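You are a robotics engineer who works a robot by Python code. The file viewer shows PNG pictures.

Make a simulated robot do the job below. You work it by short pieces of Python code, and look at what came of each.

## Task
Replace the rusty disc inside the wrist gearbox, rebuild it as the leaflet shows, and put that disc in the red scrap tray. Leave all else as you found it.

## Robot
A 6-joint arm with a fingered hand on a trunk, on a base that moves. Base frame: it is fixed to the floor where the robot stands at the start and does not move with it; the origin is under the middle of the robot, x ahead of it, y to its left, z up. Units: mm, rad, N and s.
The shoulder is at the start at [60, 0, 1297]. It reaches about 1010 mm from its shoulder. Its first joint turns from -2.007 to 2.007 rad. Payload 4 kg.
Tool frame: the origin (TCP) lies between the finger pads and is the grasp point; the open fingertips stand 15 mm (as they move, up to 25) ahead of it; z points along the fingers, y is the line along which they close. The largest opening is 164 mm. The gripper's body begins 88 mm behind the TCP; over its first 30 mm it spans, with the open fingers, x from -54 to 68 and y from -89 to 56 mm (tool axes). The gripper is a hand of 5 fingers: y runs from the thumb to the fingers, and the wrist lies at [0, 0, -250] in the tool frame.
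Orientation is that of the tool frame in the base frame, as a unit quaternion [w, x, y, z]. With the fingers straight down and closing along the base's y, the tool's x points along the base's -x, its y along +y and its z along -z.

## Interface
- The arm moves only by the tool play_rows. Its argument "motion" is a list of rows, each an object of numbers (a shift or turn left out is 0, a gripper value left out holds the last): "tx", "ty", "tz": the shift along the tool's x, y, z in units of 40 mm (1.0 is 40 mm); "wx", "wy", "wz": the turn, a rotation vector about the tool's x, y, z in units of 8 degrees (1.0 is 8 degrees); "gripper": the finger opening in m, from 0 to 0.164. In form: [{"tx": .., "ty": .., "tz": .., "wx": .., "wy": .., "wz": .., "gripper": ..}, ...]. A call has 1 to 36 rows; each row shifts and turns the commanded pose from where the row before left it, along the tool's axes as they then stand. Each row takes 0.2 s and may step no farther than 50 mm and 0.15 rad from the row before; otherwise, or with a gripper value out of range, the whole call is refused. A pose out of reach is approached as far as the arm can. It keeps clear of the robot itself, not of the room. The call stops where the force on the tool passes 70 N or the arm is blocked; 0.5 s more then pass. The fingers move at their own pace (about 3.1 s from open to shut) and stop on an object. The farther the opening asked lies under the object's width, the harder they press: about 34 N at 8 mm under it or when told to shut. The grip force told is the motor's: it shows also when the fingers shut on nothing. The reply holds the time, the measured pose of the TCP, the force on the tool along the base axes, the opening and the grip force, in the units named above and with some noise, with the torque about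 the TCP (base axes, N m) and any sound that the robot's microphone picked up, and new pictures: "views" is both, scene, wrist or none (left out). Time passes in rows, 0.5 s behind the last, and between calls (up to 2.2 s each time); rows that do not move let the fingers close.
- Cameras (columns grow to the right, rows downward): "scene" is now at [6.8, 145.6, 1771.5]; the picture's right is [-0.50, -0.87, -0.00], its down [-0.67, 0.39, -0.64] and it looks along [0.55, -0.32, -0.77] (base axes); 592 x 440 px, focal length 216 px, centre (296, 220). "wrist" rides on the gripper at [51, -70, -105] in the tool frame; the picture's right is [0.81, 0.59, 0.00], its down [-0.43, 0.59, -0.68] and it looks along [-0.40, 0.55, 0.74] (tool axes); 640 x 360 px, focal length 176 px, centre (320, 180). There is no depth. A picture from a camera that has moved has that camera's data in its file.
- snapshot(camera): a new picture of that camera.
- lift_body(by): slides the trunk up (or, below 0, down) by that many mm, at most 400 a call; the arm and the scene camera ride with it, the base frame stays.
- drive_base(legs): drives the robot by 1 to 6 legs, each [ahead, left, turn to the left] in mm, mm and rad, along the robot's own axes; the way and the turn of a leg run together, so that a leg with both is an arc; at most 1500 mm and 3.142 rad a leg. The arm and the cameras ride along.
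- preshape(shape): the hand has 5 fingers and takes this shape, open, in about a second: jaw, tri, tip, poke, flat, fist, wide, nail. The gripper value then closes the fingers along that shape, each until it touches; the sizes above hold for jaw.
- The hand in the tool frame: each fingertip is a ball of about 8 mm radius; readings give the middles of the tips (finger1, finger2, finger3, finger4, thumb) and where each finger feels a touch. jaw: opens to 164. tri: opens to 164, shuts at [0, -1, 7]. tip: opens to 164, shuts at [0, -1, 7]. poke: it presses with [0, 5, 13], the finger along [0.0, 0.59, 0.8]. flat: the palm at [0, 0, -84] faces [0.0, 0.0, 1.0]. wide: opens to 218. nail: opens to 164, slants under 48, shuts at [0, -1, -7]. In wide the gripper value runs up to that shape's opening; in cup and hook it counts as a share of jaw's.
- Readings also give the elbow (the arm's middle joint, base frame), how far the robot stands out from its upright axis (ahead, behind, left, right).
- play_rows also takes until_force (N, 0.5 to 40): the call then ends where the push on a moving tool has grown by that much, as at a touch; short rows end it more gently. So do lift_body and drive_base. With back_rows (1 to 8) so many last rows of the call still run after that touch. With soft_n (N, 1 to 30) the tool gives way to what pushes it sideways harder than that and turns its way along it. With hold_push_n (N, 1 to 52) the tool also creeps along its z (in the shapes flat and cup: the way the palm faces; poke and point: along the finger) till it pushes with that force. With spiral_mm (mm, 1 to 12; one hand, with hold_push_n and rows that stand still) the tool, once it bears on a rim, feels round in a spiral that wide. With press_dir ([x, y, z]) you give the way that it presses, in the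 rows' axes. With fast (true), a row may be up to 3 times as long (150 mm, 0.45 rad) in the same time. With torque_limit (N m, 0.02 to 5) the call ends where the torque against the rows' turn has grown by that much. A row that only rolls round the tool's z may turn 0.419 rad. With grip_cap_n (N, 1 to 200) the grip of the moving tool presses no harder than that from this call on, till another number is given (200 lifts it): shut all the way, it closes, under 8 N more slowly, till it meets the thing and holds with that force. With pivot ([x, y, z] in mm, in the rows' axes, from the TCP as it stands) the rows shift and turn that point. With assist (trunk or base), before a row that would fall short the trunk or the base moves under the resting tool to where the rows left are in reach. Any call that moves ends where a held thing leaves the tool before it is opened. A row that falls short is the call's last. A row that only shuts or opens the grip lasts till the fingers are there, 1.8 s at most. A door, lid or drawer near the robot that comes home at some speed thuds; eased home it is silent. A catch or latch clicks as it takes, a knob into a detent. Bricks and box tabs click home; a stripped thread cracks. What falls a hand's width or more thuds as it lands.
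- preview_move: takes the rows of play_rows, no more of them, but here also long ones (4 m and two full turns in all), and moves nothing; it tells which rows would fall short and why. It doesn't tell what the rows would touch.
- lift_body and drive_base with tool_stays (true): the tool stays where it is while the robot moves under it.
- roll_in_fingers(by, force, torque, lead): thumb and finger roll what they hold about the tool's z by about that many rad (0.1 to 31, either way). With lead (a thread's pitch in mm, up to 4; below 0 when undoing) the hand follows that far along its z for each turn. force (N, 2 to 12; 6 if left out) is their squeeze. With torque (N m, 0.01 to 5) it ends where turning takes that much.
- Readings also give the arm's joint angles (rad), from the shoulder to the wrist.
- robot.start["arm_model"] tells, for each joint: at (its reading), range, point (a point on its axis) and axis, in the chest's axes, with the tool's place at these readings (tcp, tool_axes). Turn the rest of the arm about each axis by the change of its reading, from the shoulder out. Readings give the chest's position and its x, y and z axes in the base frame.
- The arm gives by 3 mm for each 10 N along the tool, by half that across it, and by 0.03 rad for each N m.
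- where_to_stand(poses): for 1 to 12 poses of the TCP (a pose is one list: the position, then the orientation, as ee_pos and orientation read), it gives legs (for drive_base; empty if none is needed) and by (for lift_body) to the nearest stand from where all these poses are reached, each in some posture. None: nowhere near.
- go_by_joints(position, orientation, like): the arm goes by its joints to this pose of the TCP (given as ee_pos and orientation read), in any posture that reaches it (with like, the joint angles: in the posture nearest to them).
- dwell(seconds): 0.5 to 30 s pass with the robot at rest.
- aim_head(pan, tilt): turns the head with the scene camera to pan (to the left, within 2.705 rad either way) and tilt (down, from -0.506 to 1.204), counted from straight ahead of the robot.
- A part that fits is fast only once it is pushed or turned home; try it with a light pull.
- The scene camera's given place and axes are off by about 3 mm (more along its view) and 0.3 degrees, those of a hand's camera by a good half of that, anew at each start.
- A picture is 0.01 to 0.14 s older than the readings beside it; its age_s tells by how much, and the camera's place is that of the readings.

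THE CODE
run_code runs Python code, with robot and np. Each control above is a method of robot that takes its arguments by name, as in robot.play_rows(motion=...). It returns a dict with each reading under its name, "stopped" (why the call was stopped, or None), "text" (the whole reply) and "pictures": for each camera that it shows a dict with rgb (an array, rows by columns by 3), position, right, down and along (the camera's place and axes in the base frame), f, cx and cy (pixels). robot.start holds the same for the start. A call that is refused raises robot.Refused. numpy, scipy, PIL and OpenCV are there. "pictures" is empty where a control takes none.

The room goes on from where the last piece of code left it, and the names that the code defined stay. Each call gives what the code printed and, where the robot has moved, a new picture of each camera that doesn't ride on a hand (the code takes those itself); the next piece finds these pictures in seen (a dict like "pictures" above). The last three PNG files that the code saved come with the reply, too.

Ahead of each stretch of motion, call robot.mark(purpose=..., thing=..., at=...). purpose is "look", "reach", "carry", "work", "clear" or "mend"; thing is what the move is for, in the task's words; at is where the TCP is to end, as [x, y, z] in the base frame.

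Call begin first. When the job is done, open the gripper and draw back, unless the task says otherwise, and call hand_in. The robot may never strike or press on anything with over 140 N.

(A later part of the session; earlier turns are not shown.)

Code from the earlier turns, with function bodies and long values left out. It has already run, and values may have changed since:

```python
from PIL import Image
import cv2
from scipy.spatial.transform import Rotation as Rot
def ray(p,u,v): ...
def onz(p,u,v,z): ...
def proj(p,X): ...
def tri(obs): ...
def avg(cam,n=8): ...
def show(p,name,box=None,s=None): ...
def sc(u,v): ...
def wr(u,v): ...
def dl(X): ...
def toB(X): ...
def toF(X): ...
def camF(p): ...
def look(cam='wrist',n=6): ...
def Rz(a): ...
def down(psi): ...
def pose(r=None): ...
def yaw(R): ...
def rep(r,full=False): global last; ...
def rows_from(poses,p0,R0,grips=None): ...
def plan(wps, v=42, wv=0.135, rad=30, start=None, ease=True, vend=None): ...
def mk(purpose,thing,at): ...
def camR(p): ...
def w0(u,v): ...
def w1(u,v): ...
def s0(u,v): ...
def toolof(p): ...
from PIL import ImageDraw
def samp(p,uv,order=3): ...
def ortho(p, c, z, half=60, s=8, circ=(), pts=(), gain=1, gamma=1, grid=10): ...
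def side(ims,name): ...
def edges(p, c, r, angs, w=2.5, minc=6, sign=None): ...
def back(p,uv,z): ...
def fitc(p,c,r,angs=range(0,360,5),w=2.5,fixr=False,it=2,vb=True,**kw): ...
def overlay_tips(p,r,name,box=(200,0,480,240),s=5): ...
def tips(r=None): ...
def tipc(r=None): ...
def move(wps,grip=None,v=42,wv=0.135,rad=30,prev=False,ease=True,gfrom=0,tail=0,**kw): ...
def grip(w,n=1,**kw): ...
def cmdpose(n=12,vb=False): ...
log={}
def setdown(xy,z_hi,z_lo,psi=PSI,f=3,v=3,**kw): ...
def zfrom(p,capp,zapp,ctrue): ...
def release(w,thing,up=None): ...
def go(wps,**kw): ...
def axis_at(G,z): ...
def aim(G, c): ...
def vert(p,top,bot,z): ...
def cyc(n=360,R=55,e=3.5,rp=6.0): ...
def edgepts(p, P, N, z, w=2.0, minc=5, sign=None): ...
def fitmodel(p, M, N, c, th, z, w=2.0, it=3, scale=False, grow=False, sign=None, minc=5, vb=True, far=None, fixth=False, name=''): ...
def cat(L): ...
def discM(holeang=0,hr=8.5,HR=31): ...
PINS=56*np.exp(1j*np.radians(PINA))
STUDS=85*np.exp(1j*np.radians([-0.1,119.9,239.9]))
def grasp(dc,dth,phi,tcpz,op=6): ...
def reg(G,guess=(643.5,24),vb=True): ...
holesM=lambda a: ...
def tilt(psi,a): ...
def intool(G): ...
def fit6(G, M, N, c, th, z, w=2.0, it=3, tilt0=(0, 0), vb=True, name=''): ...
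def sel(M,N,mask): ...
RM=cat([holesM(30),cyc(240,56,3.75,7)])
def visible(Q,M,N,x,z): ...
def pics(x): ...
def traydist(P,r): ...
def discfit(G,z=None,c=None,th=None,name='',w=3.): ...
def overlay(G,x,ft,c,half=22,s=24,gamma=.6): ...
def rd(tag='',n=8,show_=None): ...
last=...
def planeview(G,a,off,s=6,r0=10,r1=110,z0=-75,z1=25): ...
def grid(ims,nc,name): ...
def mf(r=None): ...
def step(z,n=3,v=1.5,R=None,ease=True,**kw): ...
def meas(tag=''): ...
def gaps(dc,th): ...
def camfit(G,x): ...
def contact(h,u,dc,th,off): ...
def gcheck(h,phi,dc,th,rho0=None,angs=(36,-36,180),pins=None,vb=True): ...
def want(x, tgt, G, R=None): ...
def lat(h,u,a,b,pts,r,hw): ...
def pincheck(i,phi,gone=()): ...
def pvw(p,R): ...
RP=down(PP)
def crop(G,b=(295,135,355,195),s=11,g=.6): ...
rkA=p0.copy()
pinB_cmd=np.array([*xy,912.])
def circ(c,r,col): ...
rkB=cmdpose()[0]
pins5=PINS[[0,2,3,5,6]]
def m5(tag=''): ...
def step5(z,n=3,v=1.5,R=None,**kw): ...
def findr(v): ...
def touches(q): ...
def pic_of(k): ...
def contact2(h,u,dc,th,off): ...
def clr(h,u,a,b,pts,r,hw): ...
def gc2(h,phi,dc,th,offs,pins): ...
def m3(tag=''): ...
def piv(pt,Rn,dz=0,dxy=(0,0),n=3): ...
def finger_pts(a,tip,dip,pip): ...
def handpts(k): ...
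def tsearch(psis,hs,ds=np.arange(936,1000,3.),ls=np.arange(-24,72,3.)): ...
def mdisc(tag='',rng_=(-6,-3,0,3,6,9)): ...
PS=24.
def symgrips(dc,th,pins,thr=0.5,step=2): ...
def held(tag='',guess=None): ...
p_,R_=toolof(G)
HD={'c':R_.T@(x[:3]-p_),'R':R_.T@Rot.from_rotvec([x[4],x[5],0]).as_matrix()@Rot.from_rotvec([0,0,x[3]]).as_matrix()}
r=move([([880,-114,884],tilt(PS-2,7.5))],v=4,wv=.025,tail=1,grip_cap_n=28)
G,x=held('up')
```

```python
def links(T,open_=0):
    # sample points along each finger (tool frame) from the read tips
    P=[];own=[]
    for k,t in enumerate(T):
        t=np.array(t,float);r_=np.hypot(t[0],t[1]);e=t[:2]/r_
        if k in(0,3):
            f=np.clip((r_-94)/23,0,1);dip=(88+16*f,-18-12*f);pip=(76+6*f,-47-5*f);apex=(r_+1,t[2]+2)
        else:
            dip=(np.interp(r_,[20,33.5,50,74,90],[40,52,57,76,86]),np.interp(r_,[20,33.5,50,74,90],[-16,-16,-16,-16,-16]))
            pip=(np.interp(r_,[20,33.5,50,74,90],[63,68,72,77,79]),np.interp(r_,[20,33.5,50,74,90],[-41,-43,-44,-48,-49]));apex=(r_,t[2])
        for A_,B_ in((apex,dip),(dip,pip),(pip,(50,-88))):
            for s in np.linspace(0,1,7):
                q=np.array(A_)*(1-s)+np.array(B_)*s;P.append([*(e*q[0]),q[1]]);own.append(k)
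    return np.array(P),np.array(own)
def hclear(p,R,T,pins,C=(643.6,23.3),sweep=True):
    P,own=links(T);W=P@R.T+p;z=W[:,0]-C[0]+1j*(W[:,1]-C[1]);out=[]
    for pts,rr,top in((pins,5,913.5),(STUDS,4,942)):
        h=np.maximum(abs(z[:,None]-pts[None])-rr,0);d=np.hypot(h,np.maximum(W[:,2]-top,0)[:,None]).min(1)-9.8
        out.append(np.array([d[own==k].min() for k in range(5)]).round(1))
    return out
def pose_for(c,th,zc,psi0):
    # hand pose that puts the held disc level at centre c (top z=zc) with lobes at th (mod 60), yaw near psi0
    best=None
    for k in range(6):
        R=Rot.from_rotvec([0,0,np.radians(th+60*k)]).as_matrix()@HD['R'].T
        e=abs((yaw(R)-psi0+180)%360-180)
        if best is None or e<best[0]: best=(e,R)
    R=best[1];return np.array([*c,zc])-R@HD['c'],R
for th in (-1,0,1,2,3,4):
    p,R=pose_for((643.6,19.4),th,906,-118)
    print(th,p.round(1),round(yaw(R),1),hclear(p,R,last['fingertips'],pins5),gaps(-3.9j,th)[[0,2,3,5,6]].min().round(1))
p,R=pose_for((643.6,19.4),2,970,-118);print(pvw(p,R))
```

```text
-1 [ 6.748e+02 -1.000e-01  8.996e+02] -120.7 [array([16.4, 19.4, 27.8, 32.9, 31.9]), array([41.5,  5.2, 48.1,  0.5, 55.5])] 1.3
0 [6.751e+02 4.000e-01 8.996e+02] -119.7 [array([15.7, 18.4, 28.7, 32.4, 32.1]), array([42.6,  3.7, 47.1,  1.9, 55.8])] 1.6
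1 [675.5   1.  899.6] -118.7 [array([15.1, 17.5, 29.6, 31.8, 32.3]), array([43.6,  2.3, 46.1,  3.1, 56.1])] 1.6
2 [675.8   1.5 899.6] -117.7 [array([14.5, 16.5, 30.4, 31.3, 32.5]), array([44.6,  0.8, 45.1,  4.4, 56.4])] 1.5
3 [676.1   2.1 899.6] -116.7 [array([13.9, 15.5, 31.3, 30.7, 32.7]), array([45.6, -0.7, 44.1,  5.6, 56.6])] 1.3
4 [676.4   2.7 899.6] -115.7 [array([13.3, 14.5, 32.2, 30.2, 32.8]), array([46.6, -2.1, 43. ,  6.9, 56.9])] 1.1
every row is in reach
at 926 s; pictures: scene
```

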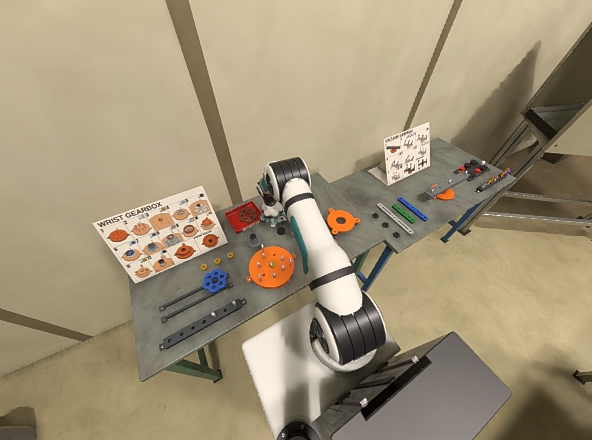

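```python
p,R=pose_for((643.6,19.4),0.7,965,-119);print(p,yaw(R))
A_=6.3
r=move([((858,-108,945),tilt(-2,A_)),((765,-58,963),tilt(-62,A_)),(p+[0.8,0.9,0],tilt(yaw(R),A_))],v=26,wv=.115,tail=1)
print(r['fingertips'],touches(r))
G,x=held('hover');log['spare_hover']=G
cg=reg(G)
ortho(G,(644,23),913.5,half=110,s=5,circ=[(cg[0]+q.real,cg[1]+q.imag,5) for q in pins5]).save('c3_h1.png')
show(G,'c3_h1w.png',s=2)
```

```text
[6.75363576e+02 7.92465159e-01 9.58563536e+02] -118.99962535882914
t 931.1 p [675.8   1.7 958.6] yaw -119.1 z [-0.1    0.051 -0.994] F [ 0.3  0.1 -3.9] M [-0.05 -0.14 -0.03] w 39.2 gf 28.2 stop None
    touch: [-, [14.7, 13.0, 0.9], [-14.3, 12.7, 1.0], -, [0.3, -21.5, 0.3]]
    joints allow a turn about the tool's z of: [2.618, -3.316]
    stops so far: 2, the hardest at 117 N
[[89.7, -29.1, 4.9], [14.6, 20.1, -6.0], [-14.1, 18.8, -6.0], [-97.7, -32.4, 1.4], [0.5, -26.3, -7.0]] [None, [14.7, 13.0, 0.9], [-14.3, 12.7, 1.0], None, [0.3, -21.5, 0.3]]
hover c [643.82  17.94 964.64] th -119.34 tilt [1.5  1.72] n 365 inl 199
   in tool [  0.26 -36.42  -2.57] sag 4.1 roll 0.6 top at thumb -3.61 fingers -6.06 contact depth [np.float64(7.2), np.float64(7.0), np.float64(3.9)]
pins c [644.41  23.38] th -1.59 s 1.0000 g -0.60 n 70 inl 27 med 0.84 z 913.5
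at 931 s; pictures: scene, c3_h1.png, c3_h1w.png
```

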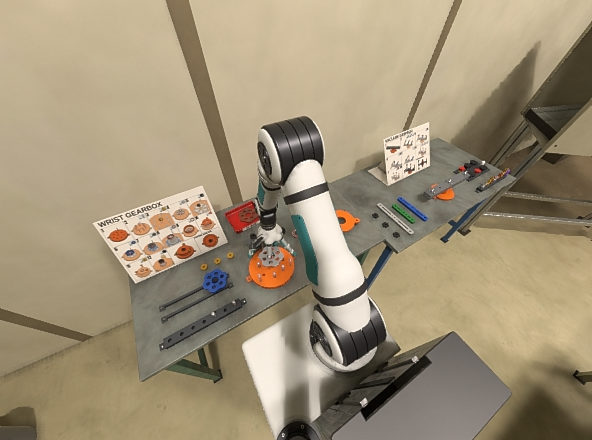

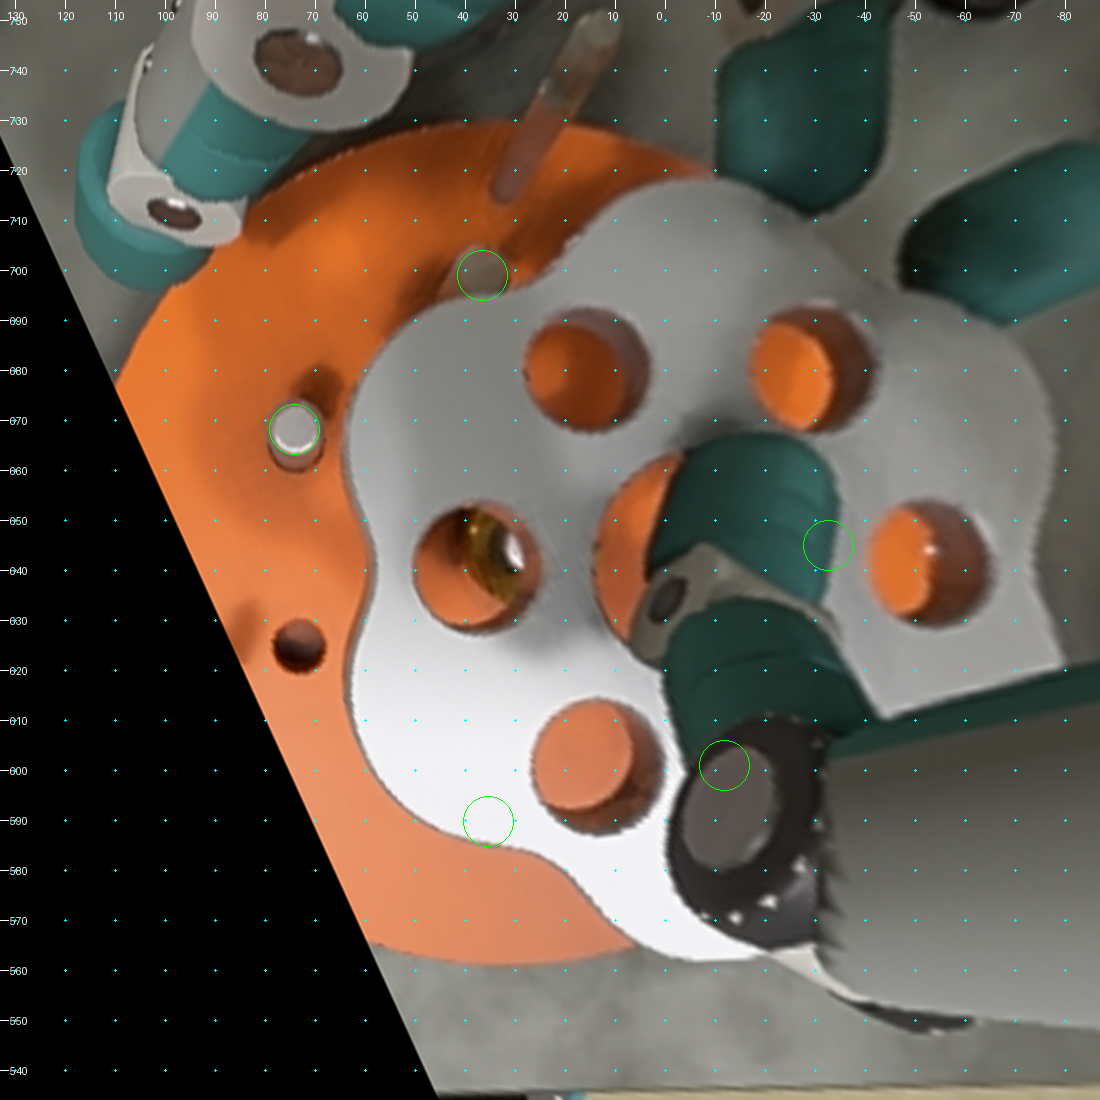

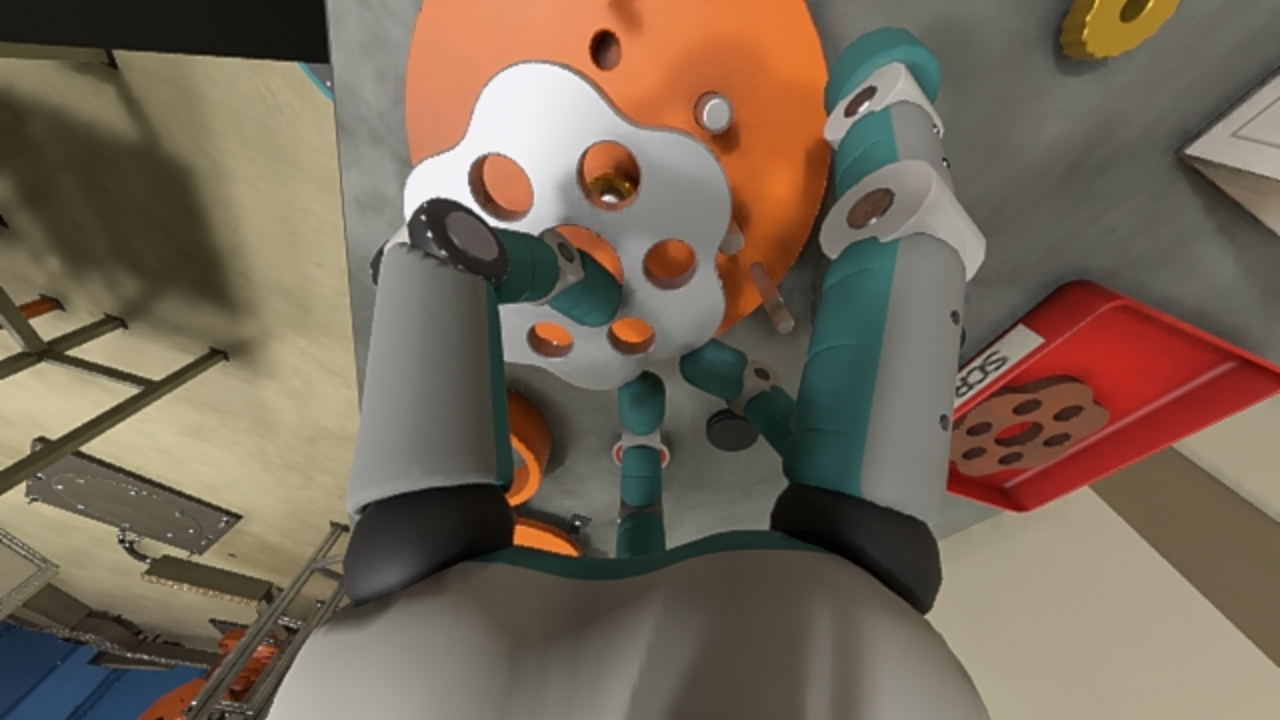

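```python
def draw(G,curves,name,box=(180,0,460,220),s=5):
    im=Image.fromarray(G['rgb']).crop(box).resize(((box[2]-box[0])*s,(box[3]-box[1])*s),Image.BICUBIC);dr=ImageDraw.Draw(im)
    for X,col in curves:
        for u,v in proj(G,X): 
            a,b=(u-box[0])*s,(v-box[1])*s;dr.ellipse([a-1,b-1,a+1,b+1],fill=col)
    im.save(name)
def dpts(x,P):
    R=Rot.from_rotvec([x[4],x[5],0]).as_matrix()@Rot.from_rotvec([0,0,x[3]]).as_matrix()
    return np.stack([P.real,P.imag,np.zeros(P.shape)],-1)@R.T+x[:3]
def ring3(c,r,n=60): a=np.linspace(0,2*np.pi,n,endpoint=False);return np.stack([c[0]+r*np.cos(a),c[1]+r*np.sin(a),np.full(n,c[2])],-1)
mask=np.zeros((360,640),np.uint8)
cv2.fillPoly(mask,[np.array([(170,360),(183,120),(203,95),(240,95),(256,112),(285,108),(315,140),(315,168),(285,168),(270,155),(253,158),(256,360)],np.int32),np.array([(336,165),(375,165),(400,200),(380,210),(336,195)],np.int32),np.array([(305,182),(336,182),(336,260),(305,260)],np.int32)],1)
def held(tag='',vb=True):
    G=look('wrist',12);return G,heldfit(G,tag,vb)
def heldfit(G,tag='',vb=True):
    p,R=toolof(G)
    c0=p+R@HD['c'];Rd=R@HD['R'];n=Rd[:,2];t0=np.array((-np.arcsin(n[1]),np.arcsin(n[0])));th=np.degrees(np.arctan2(Rd[1,0],Rd[0,0]))
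    uv=proj(G,dpts(np.array([*c0,np.radians(th),*t0]),RM[0])).round().astype(int);ok=mask[np.clip(uv[:,1],0,359),np.clip(uv[:,0],0,639)]==0
    X=[]
    for dt in ((0,0),(.025,0),(-.025,0),(0,.025),(0,-.025)):
        x=fit6(G,RM[0][ok],RM[1][ok],c0[:2],th,c0[2],w=2.,vb=False,tilt0=t0+dt);x=fit6(G,RM[0][ok],RM[1][ok],x[:2],np.degrees(x[3]),x[2],w=1.2,vb=vb and dt==(0,0),tilt0=x[4:],name=tag);X.append(x)
    X=np.array(X);x=np.median(X,0)
    Rd=Rot.from_rotvec([x[4],x[5],0]).as_matrix()@Rot.from_rotvec([0,0,x[3]]).as_matrix()
    HD['c']=R.T@(x[:3]-p);HD['R']=R.T@Rd;n_=-HD['R'][:,2]
    top=lambda q:HD['c'][2]-((np.array(q[:2])-HD['c'][:2])@n_[:2])/n_[2]
    T=touches(last)
    print('   disc',x[:3].round(2),'th %.1f'%(np.degrees(x[3])%60),np.degrees(x[4:]).round(1),'spread',np.ptp(X[:,:3],axis=0).round(1),'in tool',HD['c'].round(2),'sag %.1f roll %.1f'%(np.degrees(np.arcsin(n_[1])),np.degrees(np.arcsin(n_[0]))),'contact depth',[None if T[k] is None else float(round(T[k][2]-top(T[k]),1)) for k in (1,2,4)])
    return x
x=heldfit(G,'hover')
cb,rb,E=fitc(G,(643.6,23.5,882.),101,angs=list(range(15,62,3))+list(range(140,175,3)),w=3)
cb2,_,E=fitc(G,(643.6,23.5,882.),101,angs=list(range(15,62,3))+list(range(140,175,3)),w=3,fixr=True)
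cA,rA,_=fitc(G,(643.6+PINS[4].real,23.5+PINS[4].imag,882.),5.7,angs=range(0,360,15),w=2)
cP,rP,_=fitc(G,(643.6+PINS[3].real,23.5+PINS[3].imag,913.5),4.6,angs=range(0,360,15),w=1.5)
print('centre from hole A',cA[:2]-[PINS[4].real,PINS[4].imag],'from pin3',cP[:2]-[PINS[3].real,PINS[3].imag])
draw(G,[(dpts(x,RM[0]),'red'),(ring3(cb2,101,180),'lime'),(ring3(cA,rA),'lime'),(ring3(cP,rP),'lime')],'c3_h2.png')
```

```text
hover c [643.83  17.92 964.63] th -119.47 tilt [1.52 1.89] n 259 inl 146
   disc [643.83  17.92 964.63] th 0.5 [1.5 1.9] spread [0. 0. 0.] in tool [  0.25 -36.4   -2.57] sag 4.0 roll 0.5 contact depth [7.0, 6.8, 3.9]
circle [644.82  22.58 882.  ] r 101.63 n 20 med res 0.11 inl 16
circle [644.83  23.45 882.  ] r 101.00 n 20 med res 0.34 inl 13
circle [619.79  73.01 882.  ] r 6.50 n 24 med res 0.14 inl 24
circle [667.93  73.81 913.5 ] r 4.56 n 24 med res 0.06 inl 23
centre from hole A [644.61389949  22.81467818] from pin3 [644.15727995  23.10276755]
at 931 s; pictures: c3_h2.png
```

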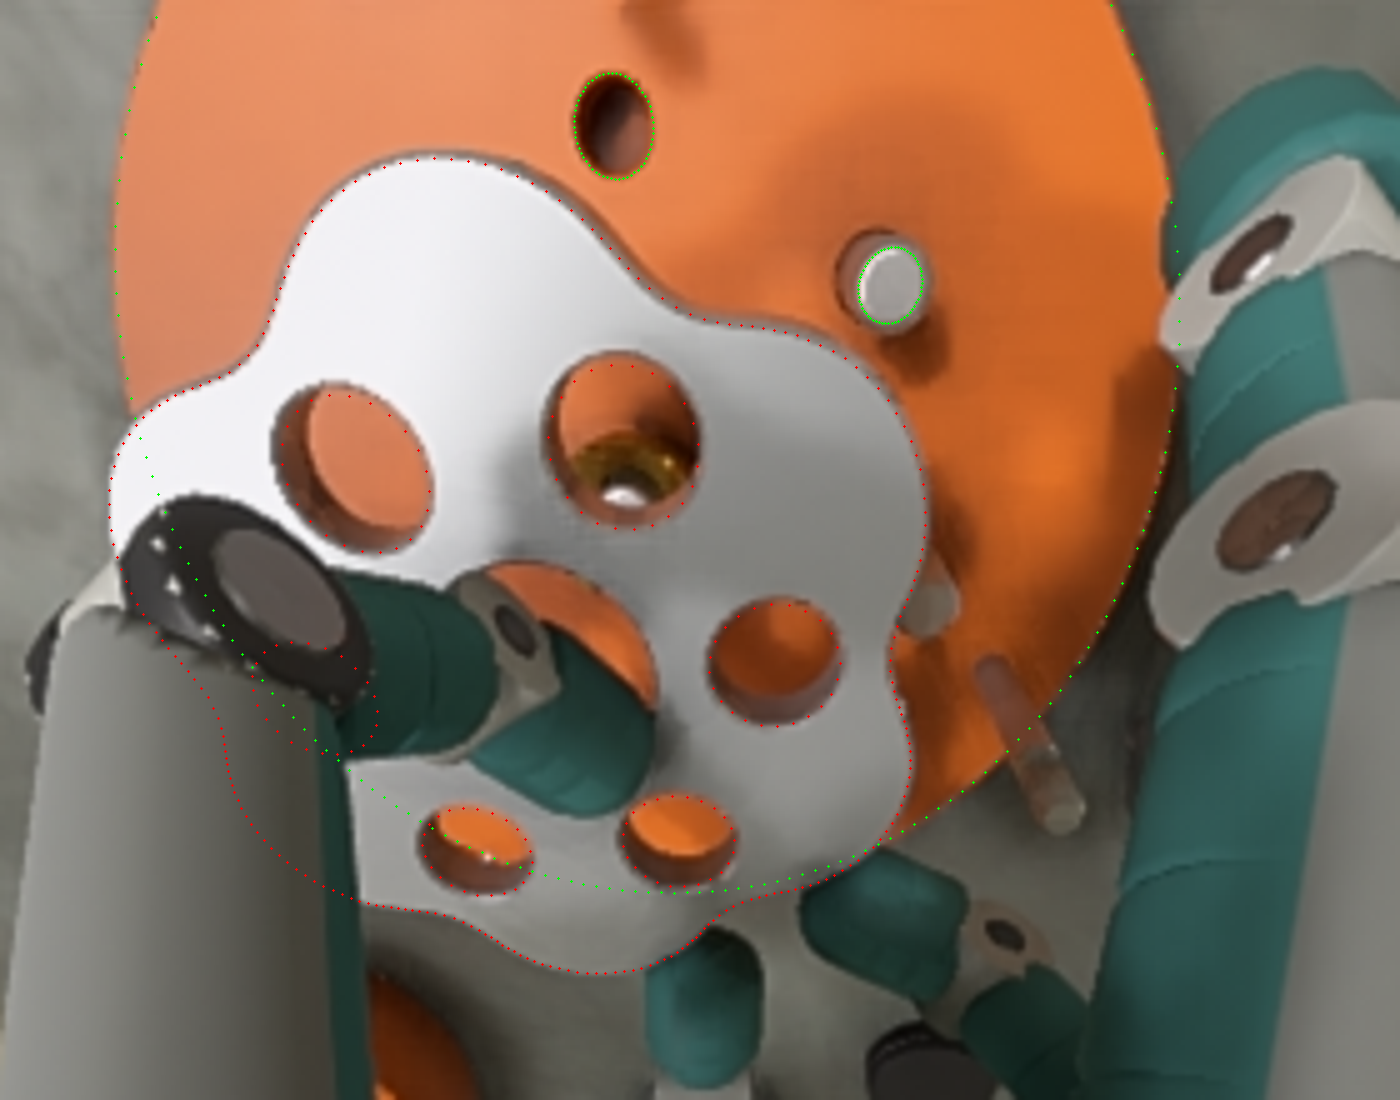

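```python
pc,Rc=cmdpose(vb=True)
PSI_=yaw(Rc)
wp=piv(HD['c'],tilt(PSI_,5.2),dz=-38,dxy=(0.7,0.7),n=1)
r=move([(wp[0][0]+[0,0,22],wp[0][1]),wp[0]],v=5,ease=False,until_force=3)
print(r['fingertips'],touches(r))
G,x=held('low')
def regs(G,C=(644.3,23.)):
    out=[]
    cb,rb,E=fitc(G,(*C,882.),101.3,angs=list(range(15,62,3))+list(range(140,175,3)),w=3,vb=False)
    cA,rA,_=fitc(G,(C[0]+PINS[4].real,C[1]+PINS[4].imag,882.),6.3,angs=range(0,360,15),w=2,vb=False)
    print('base',cb.round(2),'%.2f'%rb,'holeA->',(cA[:2]-[PINS[4].real,PINS[4].imag]).round(2),'%.2f'%rA)
    cur=[(ring3(cb,rb,180),'lime'),(ring3(cA,rA),'lime')]
    for k in (0,2,3,5,6):
        try:
            cP,rP,E=fitc(G,(C[0]+PINS[k].real,C[1]+PINS[k].imag,913.5),4.6,angs=range(0,360,15),w=1.5,vb=False)
            print(' pin',k,'->',(cP[:2]-[PINS[k].real,PINS[k].imag]).round(2),'%.2f'%rP,len(E));cur.append((ring3(cP,rP,30),'cyan'))
        except Exception as e: pass
    return cur
cur=regs(G)
draw(G,[(dpts(x,RM[0]),'red')]+cur,'c3_h3.png')
```

```text
cmd [675.37   1.45 958.43] yaw -119.1 [-0.0961  0.0524 -0.994 ] meas-cmd [0.4 0.2 0.2]
t 933.3 p [675.8   4.1 920.4] yaw -119.0 z [-0.079  0.045 -0.996] F [ 0.2 -0.9 -4.8] M [-0.09 -0.12  0.01] w 39.2 gf 27.9 stop None
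    touch: [-, [14.9, 13.7, 1.3], [-14.4, 13.7, 1.1], -, [0.0, -21.2, -0.3]]
    joints allow a turn about the tool's z of: [2.618, -3.316]
    stops so far: 2, the hardest at 117 N
[[89.7, -29.1, 4.9], [13.7, 19.8, -5.4], [-14.1, 18.8, -6.0], [-97.7, -32.4, 1.4], [0.5, -26.3, -7.0]] [None, [14.9, 13.7, 1.3], [-14.4, 13.7, 1.1], None, [0.0, -21.2, -0.3]]
low c [644.69  19.85 925.9 ] th -119.14 tilt [1.09 0.77] n 259 inl 168
   disc [644.69  19.85 925.9 ] th 0.9 [1.1 0.8] spread [0. 0. 0.] in tool [  0.33 -36.39  -2.69] sag 4.0 roll 0.3 contact depth [7.6, 7.2, 3.5]
base [645.7   21.42 882.  ] 101.79 holeA-> [645.41  23.53] 6.57
 pin 0 -> [645.08  23.05] 4.05 21
 pin 2 -> [645.21  24.58] 5.27 24
 pin 3 -> [644.53  23.79] 4.59 24
 pin 5 -> [645.2   24.01] 4.46 24
 pin 6 -> [644.47  26.01] 4.27 10
at 933 s; pictures: scene, c3_h3.png
```

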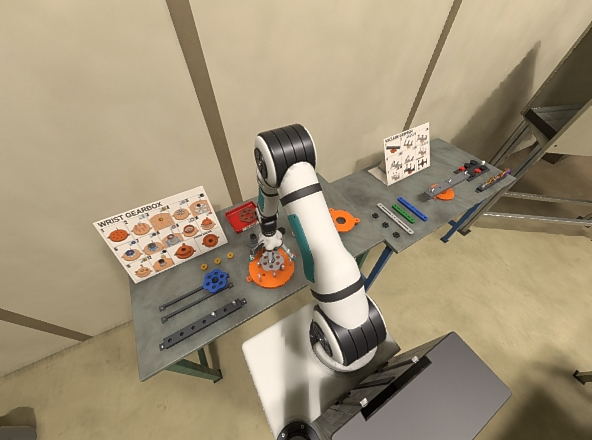

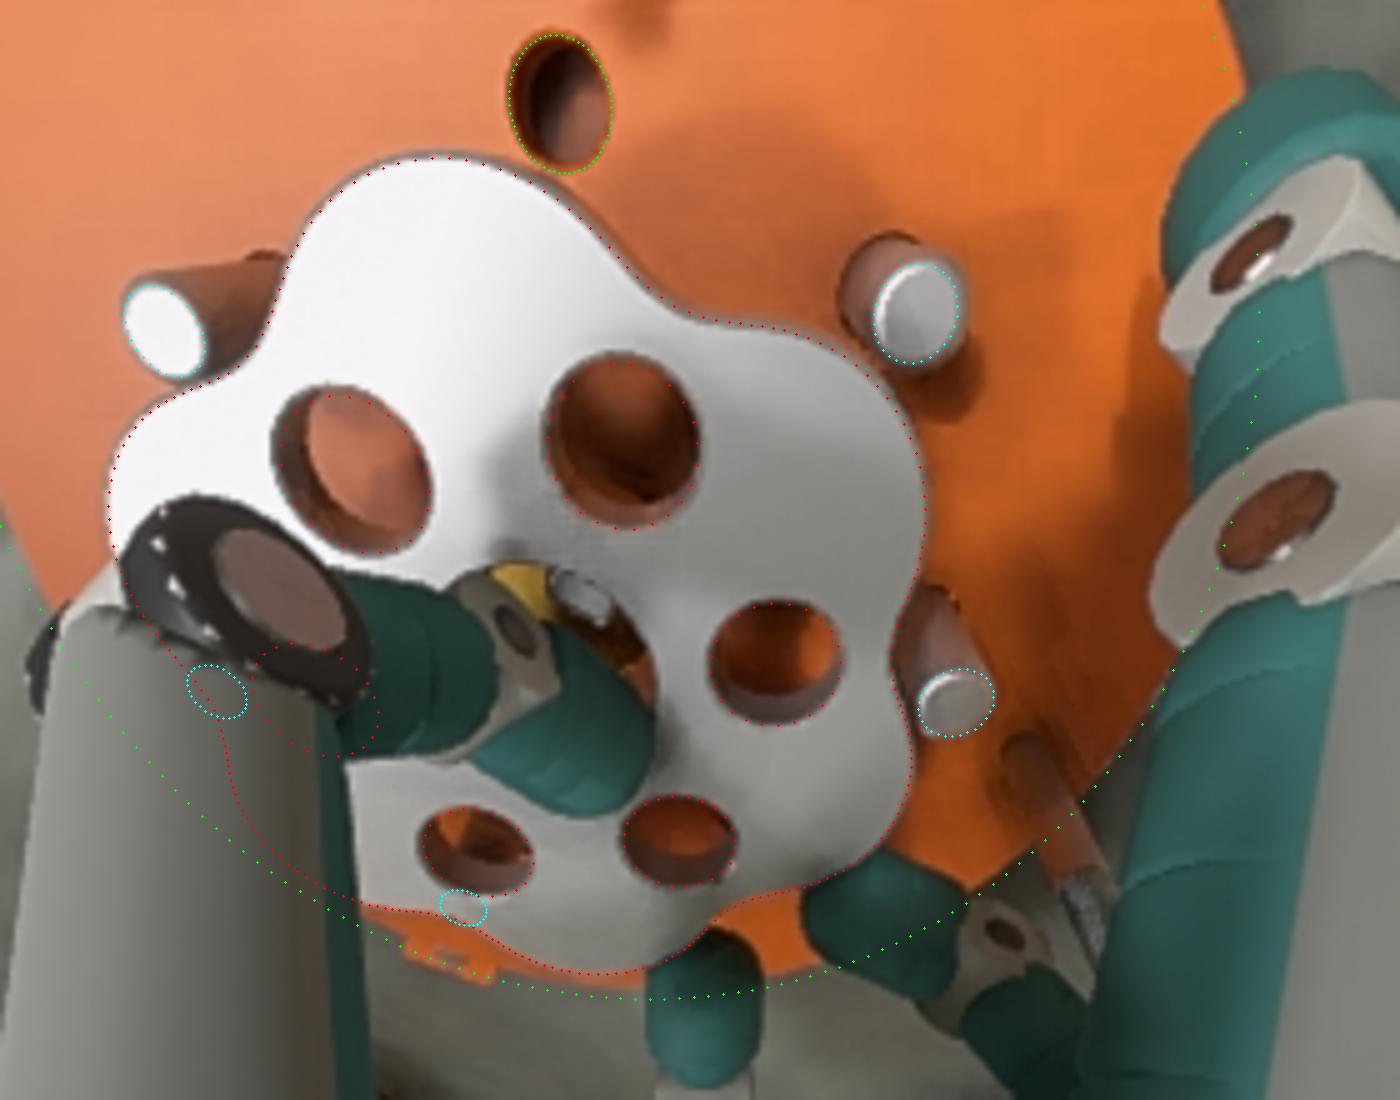

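```python
wp=piv(HD['c'],tilt(PSI_,3.8),dz=-12,dxy=(0.4,-0.1),n=1)
r=move([wp[0],(wp[0][0]+[0,0,-22],wp[0][1])],v=3,ease=False,until_force=3,rad=0)
print(r['fingertips'],touches(r))
G,x=held('touch')
cur=regs(G,(645,23.7))
draw(G,[(dpts(x,RM[0]),'red')]+cur,'c3_h4.png')
cmdpose(vb=True)
```

```text
t 936.0 p [677.4   2.6 896.1] yaw -119.0 z [-0.063  0.033 -0.997] F [-0.9  0.3 -3.4] M [-0.07 -0.11  0.03] w 39.1 gf 27.7 stop stopped in row 11: the force on the tool changed by as much as was asked; the commanded pose now lies on the row's line, as far along as the tool got
    touch: [-, [15.8, 12.8, 0.9], [-17.8, 12.9, 2.3], -, [0.2, -21.4, -0.8]]
    joints allow a turn about the tool's z of: [2.618, -3.316]
    stops so far: 2, the hardest at 117 N
    stopped in row 11: the force on the tool changed by as much as was asked; the commanded pose now lies on the row's line, as far along as the tool got
[[89.7, -29.1, 4.9], [14.7, 19.8, -5.2], [-15.7, 19.0, -4.7], [-97.7, -32.4, 1.4], [0.5, -26.3, -7.0]] [None, [15.8, 12.8, 0.9], [-17.8, 12.9, 2.3], None, [0.2, -21.4, -0.8]]
touch c [645.53  16.35 901.38] th -119.20 tilt [2.23 1.97] n 260 inl 169
   disc [645.53  16.35 901.38] th 0.8 [2.2 2. ] spread [0. 0. 0.] in tool [  0.32 -36.1   -3.81] sag 1.4 roll 1.1 contact depth [6.2, 6.9, 3.4]
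base [643.86  22.77 882.  ] 100.18 holeA-> [644.26  21.39] 6.87
 pin 0 -> [644.5  21.5] 5.07 24
 pin 2 -> [644.62  22.24] 4.81 24
 pin 3 -> [644.04  21.7 ] 4.94 24
 pin 5 -> [644.42  21.59] 4.41 24
 pin 6 -> [643.73  25.79] 5.33 6
  cmd [676.69   1.9  896.18] yaw -119.1 [-0.0582  0.0325 -0.9978] meas-cmd [ 0.7  0.7 -0.1]
at 936 s; pictures: scene, c3_h4.png
```

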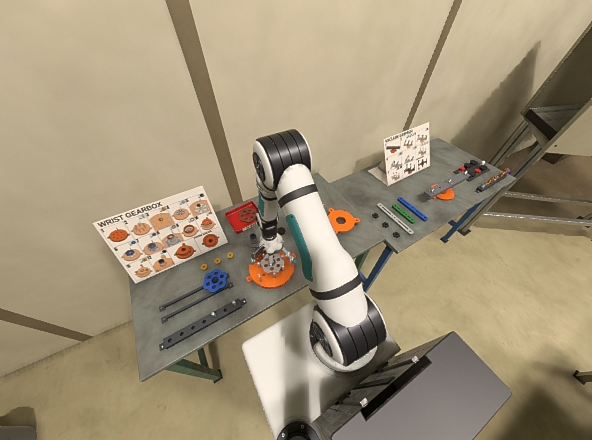

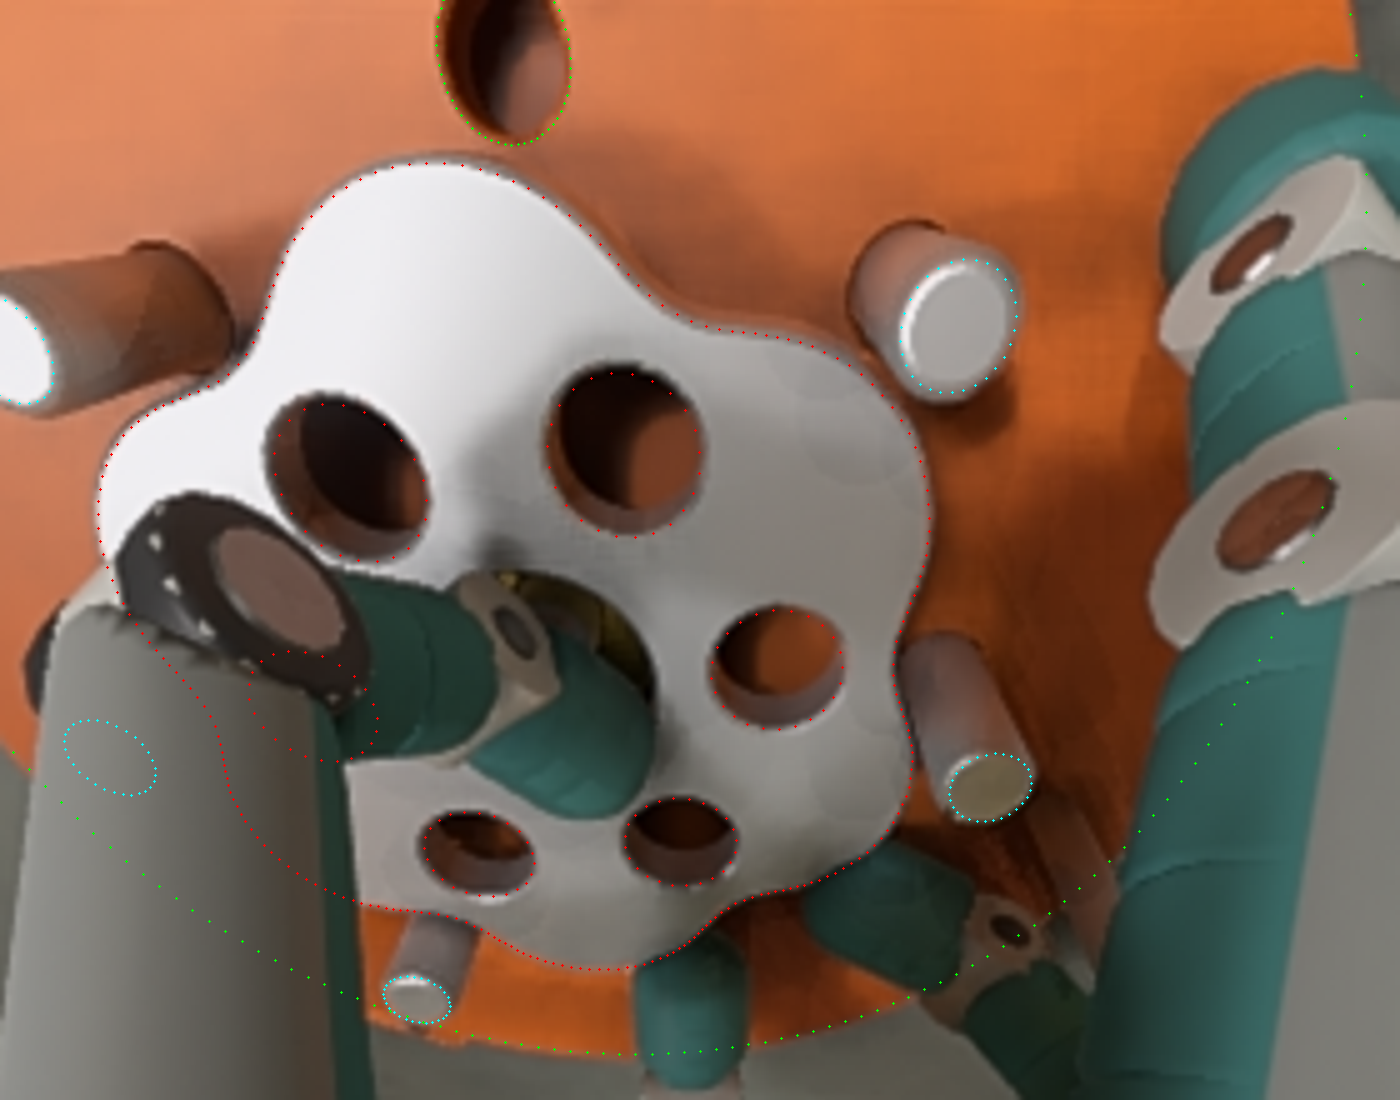

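```python
wp=piv(HD['c'],tilt(PSI_,2.2),dz=0.3,dxy=(-1.2,1.35),n=1)
r=move([wp[0]],v=2,ease=False,tail=1)
r=move([(wp[0][0]+[0,0,-10],wp[0][1])],v=1.5,ease=False,until_force=3.5)
print(r['fingertips'],touches(r))
G,x=held('touch')
cur=regs(G,(644.4,21.7))
draw(G,[(dpts(x,RM[0]),'red')]+cur,'c3_h5.png')
cmdpose(vb=True)
```

```text
t 937.0 p [676.6   2.  898.8] yaw -119.1 z [-0.039  0.017 -0.999] F [ 1.  -1.9 -3.4] M [-0.04 -0.11  0.14] w 39.3 gf 28.8 stop None
    touch: [-, [15.6, 13.5, 1.2], [-18.5, 12.7, 1.3], [-82.7, -34.5, -17.1], [1.4, -21.5, -0.4]]
    joints allow a turn about the tool's z of: [2.443, -3.316]
    stops so far: 2, the hardest at 117 N
t 938.1 p [676.3   1.9 898.4] yaw -119.0 z [-0.039  0.017 -0.999] F [ 1.1 -1.2 -2.5] M [-0.02 -0.11  0.13] w 39.5 gf 28.3 stop stopped in row 3: the force on the tool changed by as much as was asked; the commanded pose now lies on the row's line, as far along as the tool got
    touch: [-, [16.0, 13.4, 0.5], [-17.9, 12.9, 1.3], [-81.3, -33.7, -16.3], [1.4, -21.9, -1.1]]
    joints allow a turn about the tool's z of: [2.443, -3.316]
    stops so far: 2, the hardest at 117 N
    stopped in row 3: the force on the tool changed by as much as was asked; the commanded pose now lies on the row's line, as far along as the tool got
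[[89.7, -29.1, 4.9], [15.8, 20.5, -6.3], [-17.4, 20.1, -4.4], [-96.5, -31.7, 1.8], [-0.2, -26.0, -8.3]] [None, [16.0, 13.4, 0.5], [-17.9, 12.9, 1.3], [-81.3, -33.7, -16.3], [1.4, -21.9, -1.1]]
touch c [644.58  18.49 902.53] th -118.96 tilt [1.51 0.91] n 259 inl 174
   disc [644.58  18.49 902.53] th 1.0 [1.5 0.9] spread [0. 0. 0.] in tool [  0.26 -35.83  -4.07] sag 1.1 roll 1.1 contact depth [5.8, 5.9, 3.2]
base [642.87  27.76 882.  ] 98.02 holeA-> [644.86  22.24] 6.86
 pin 0 -> [645.07  22.66] 5.20 24
 pin 2 -> [645.35  22.97] 5.01 24
 pin 3 -> [644.85  22.26] 5.14 24
 pin 5 -> [644.85  22.53] 4.45 24
 pin 6 -> [644.24  23.19] 3.89 8
  cmd [675.73   3.54 897.98] yaw -119.1 [-0.0357  0.0176 -0.9992] meas-cmd [ 0.6 -1.6  0.4]
at 938 s; pictures: scene, c3_h5.png
```

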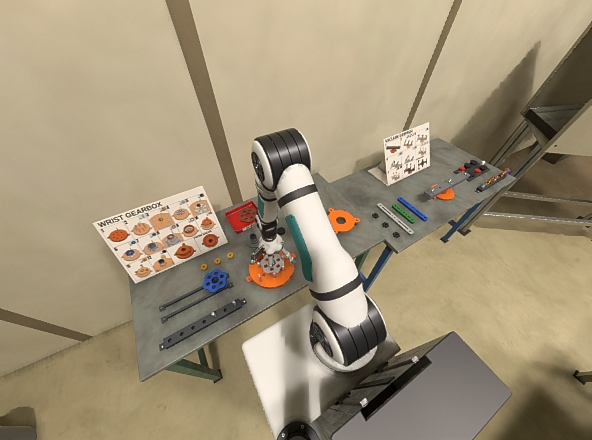

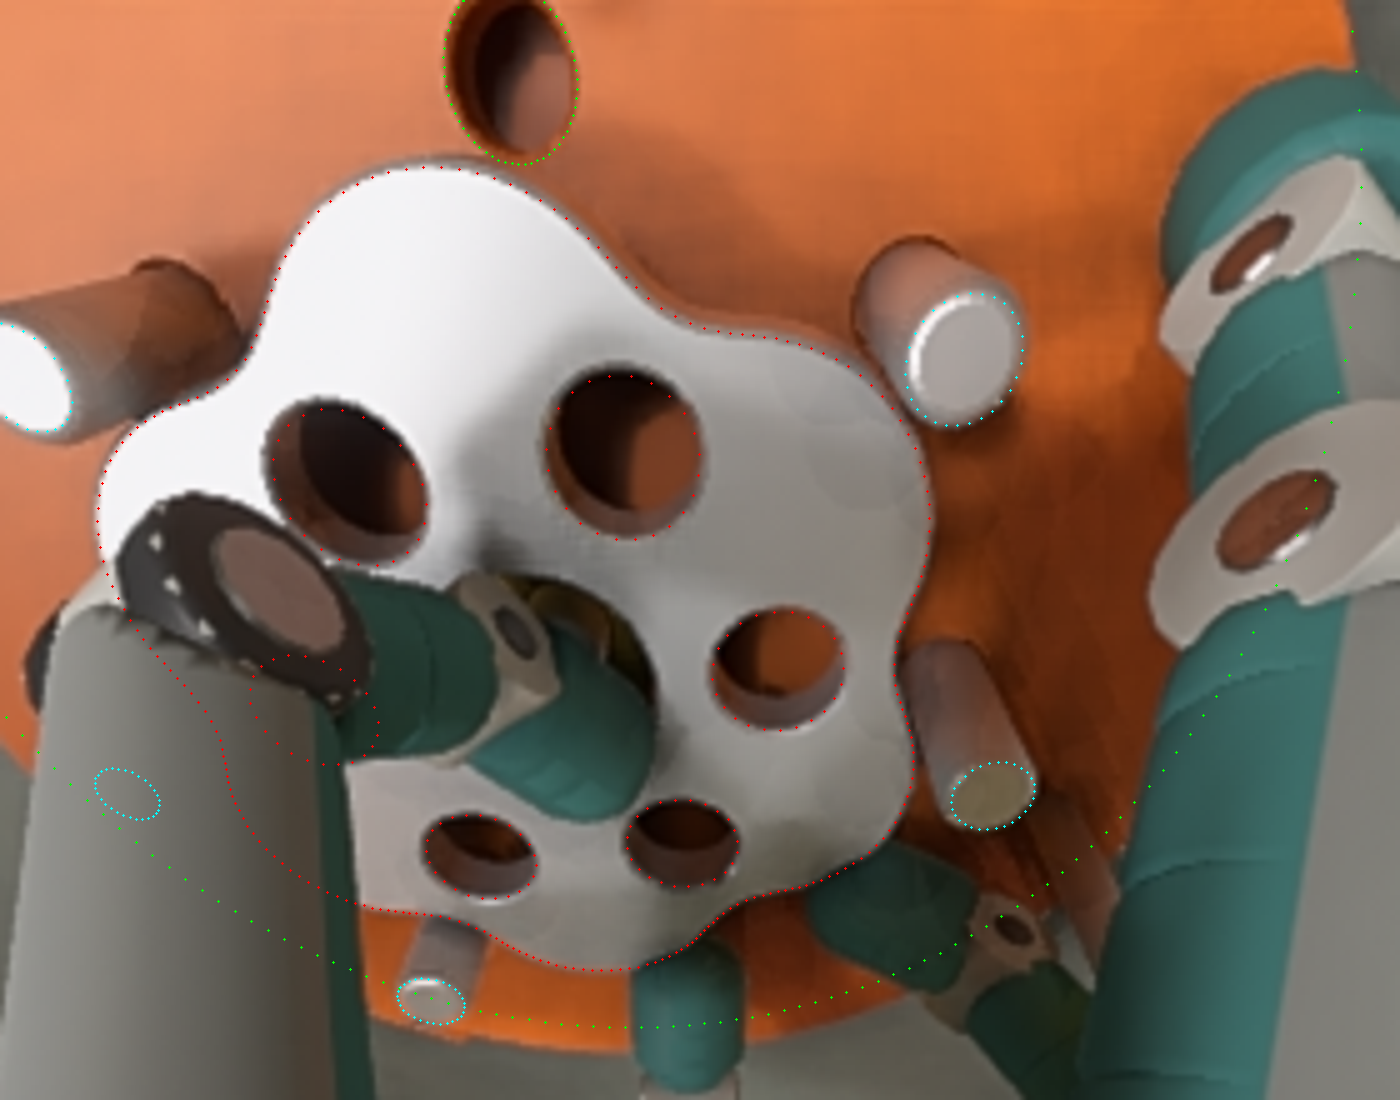

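```python
pc,Rc=cmdpose()
r=move([(pc+[0.3,0,-1.0],Rc)],v=1,ease=False,tail=1)
print(r['fingertips'],touches(r))
mk('clear','spare steel disc',pc+[0,0,40])
r=grip(44,2,grip_cap_n=200)
print(r['fingertips'],touches(r))
G=look('wrist',12)
for z0 in (892,896,900):
    x=fit6(G,*RM,(644.8,18.6),1,z0,w=2.5)
cur=regs(G,(644.8,22.3))
x=fit6(G,*RM,(644.8,18.6),1,892,w=2.5)
draw(G,[(dpts(x,RM[0]),'red')]+cur,'c3_h6.png')
```

```text
t 938.8 p [676.3   2.2 898.4] yaw -118.9 z [-0.039  0.017 -0.999] F [ 0.2 -4.2 -1.5] M [-0.03 -0.02  0.19] w 39.9 gf 28.3 stop None
    touch: [-, [17.0, 12.4, 1.8], [-17.7, 13.4, 1.1], [-81.9, -34.5, -15.5], [1.9, -22.3, -1.1]]
    joints allow a turn about the tool's z of: [2.443, -3.316]
    stops so far: 2, the hardest at 117 N
[[89.7, -29.1, 4.9], [15.8, 20.5, -6.3], [-16.3, 20.1, -6.2], [-96.5, -31.7, 1.8], [-0.2, -26.0, -8.3]] [None, [17.0, 12.4, 1.8], [-17.7, 13.4, 1.1], [-81.9, -34.5, -15.5], [1.9, -22.3, -1.1]]
t 941.4 p [675.3   3.3 899.9] yaw -118.6 z [-0.041  0.017 -0.999] F [ 0.4 -0.8  4.6] M [0.07 0.11 0.01] w 46.2 gf 0.0 stop None
    mean force: [0.48, -1.83, 1.47]
    touch: [-, -, -, -, [2.6, -31.2, -0.3]]
    joints allow a turn about the tool's z of: [2.443, -3.316]
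    stops so far: 2, the hardest at 117 N
  tips centre [676.05   3.7 ] dia 45.4 z [905.7 905.8 909.1]
[[106.0, -35.4, -5.2], [18.7, 25.0, -7.0], [-18.7, 24.0, -6.9], [-109.0, -35.3, -7.0], [-0.2, -30.6, -7.8]] [None, None, None, None, [2.6, -31.2, -0.3]]
 c [643.44  19.54 890.42] th 2.18 tilt [ 0.01 -0.25] n 375 inl 221
 c [642.71  19.72 894.01] th 2.75 tilt [-5.6  -5.14] n 355 inl 136
 c [643.29  20.44 895.78] th 3.48 tilt [-11.16  -2.36] n 355 inl 128
base [644.55  22.08 882.  ] 101.44 holeA-> [643.72  23.18] 6.81
 pin 0 -> [643.62  24.46] 5.01 24
 pin 2 -> [643.51  24.08] 4.89 24
 pin 3 -> [643.22  23.08] 5.15 24
 pin 5 -> [644.02  23.89] 4.38 24
 pin 6 -> [645.82  21.97] 4.84 8
 c [643.44  19.54 890.42] th 2.18 tilt [ 0.01 -0.25] n 375 inl 221
at 941 s; pictures: scene, c3_h6.png
```

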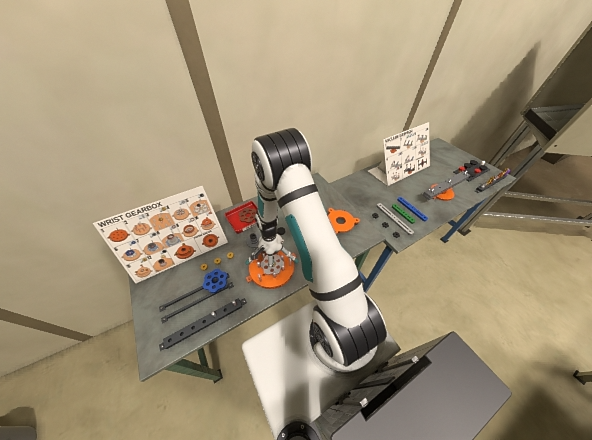

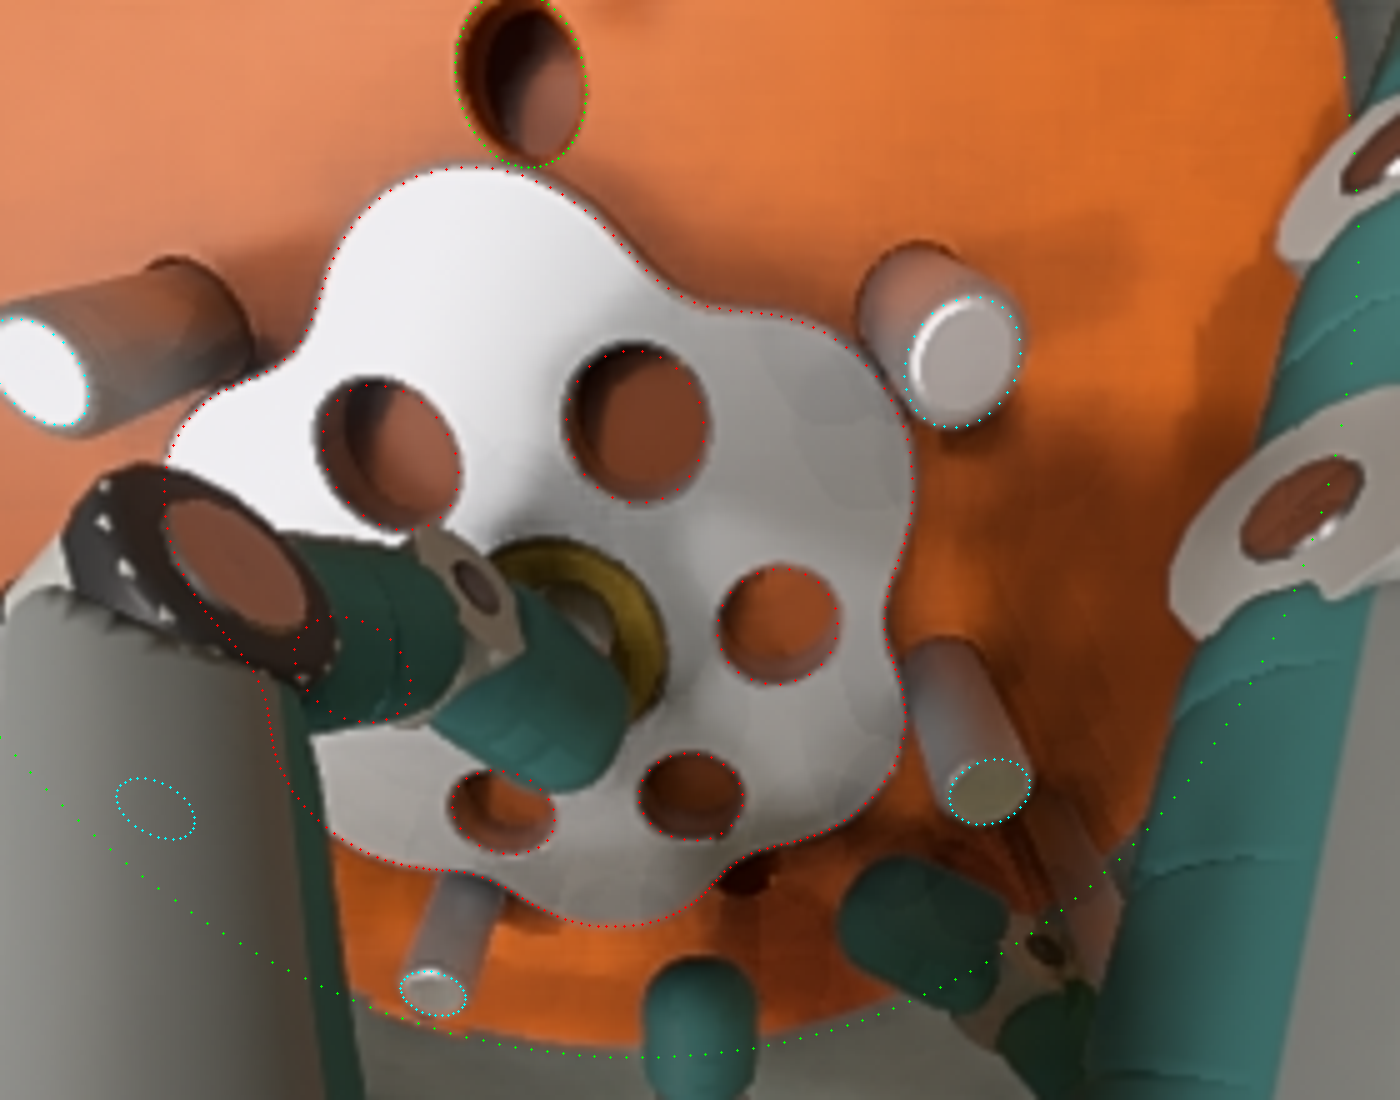

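```python
pc,Rc=cmdpose()
r=go([(pc+[0.5,-0.8,15],Rc),(pc+[0.5,-0.8,52],Rc),((660,25,972),tilt(-128,1))],v=20,rad=12)
r=rep(robot.preshape(shape='tri'))
print(rkA,rkB,pinB_cmd,yaw(RP))
mk('reach','ring pin in the rack',rkA)
r=go([((590,180,968),down(-190)),((*rkA[:2],940),RP)],grip=26,v=32,tail=2,grip_cap_n=200)
print(r['fingertips'])
G=look('wrist',12);log['rackA2']=G
ortho(G,(564,250),907.5,half=80,s=6,pts=[toolof(G)[0][:2]]).save('c3_r1.png')
c,rr,E=fitc(G,(563.5,225.5,907.5),4.6,angs=range(0,360,12),w=3)
print(toolof(G)[0],tipc())
```

```text
t 943.8 p [660.1  24.6 971.8] yaw -128.1 z [-0.02   0.013 -1.   ] F [-0.3 -0.3  0.1] M [ 0.01 -0.03 -0.02] w 46.3 gf 0.0 stop None
    joints allow a turn about the tool's z of: [2.269, -3.665]
    stops so far: 2, the hardest at 117 N
t 944.7 p [660.1  24.7 971.8] yaw -128.1 z [-0.02   0.013 -1.   ] F [-0.5 -0.7 -0.2] M [ 0.04 -0.02  0.  ] w 158.4 gf 0.1 stop None
    stops so far: 2, the hardest at 117 N
[563.89225403 225.97679779 905.70907346] [561.72545468 310.31102382 907.01680748] [691.12853957 -10.03396351 912.        ] 156.00000000000003
t 948.0 p [564.4 226.1 940.8] yaw 156.2 z [-0.    -0.002 -1.   ] F [-0.4 -0.4 -0.6] M [-0.01 -0.02  0.02] w 28.5 gf 14.4 stop None
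    mean force: [-0.31, -0.07, -0.17]
    joints allow a turn about the tool's z of: [0.349, -5.585]
    stops so far: 2, the hardest at 117 N
[[111.3, -35.7, -8.8], [6.5, 9.6, 1.9], [-7.0, 9.8, 2.3], [-110.4, -36.2, -8.2], [1.3, -13.6, 1.3]]
circle [564.49 225.06 907.5 ] r 2.05 n 30 med res 0.23 inl 18
  tips centre [564.45 227.23] dia 9.4 z [938.9 938.5 939.5]
[562.32857526 224.84236513 938.68949955] [564.45018717 227.23292593]
at 948 s; pictures: scene, c3_r1.png
```

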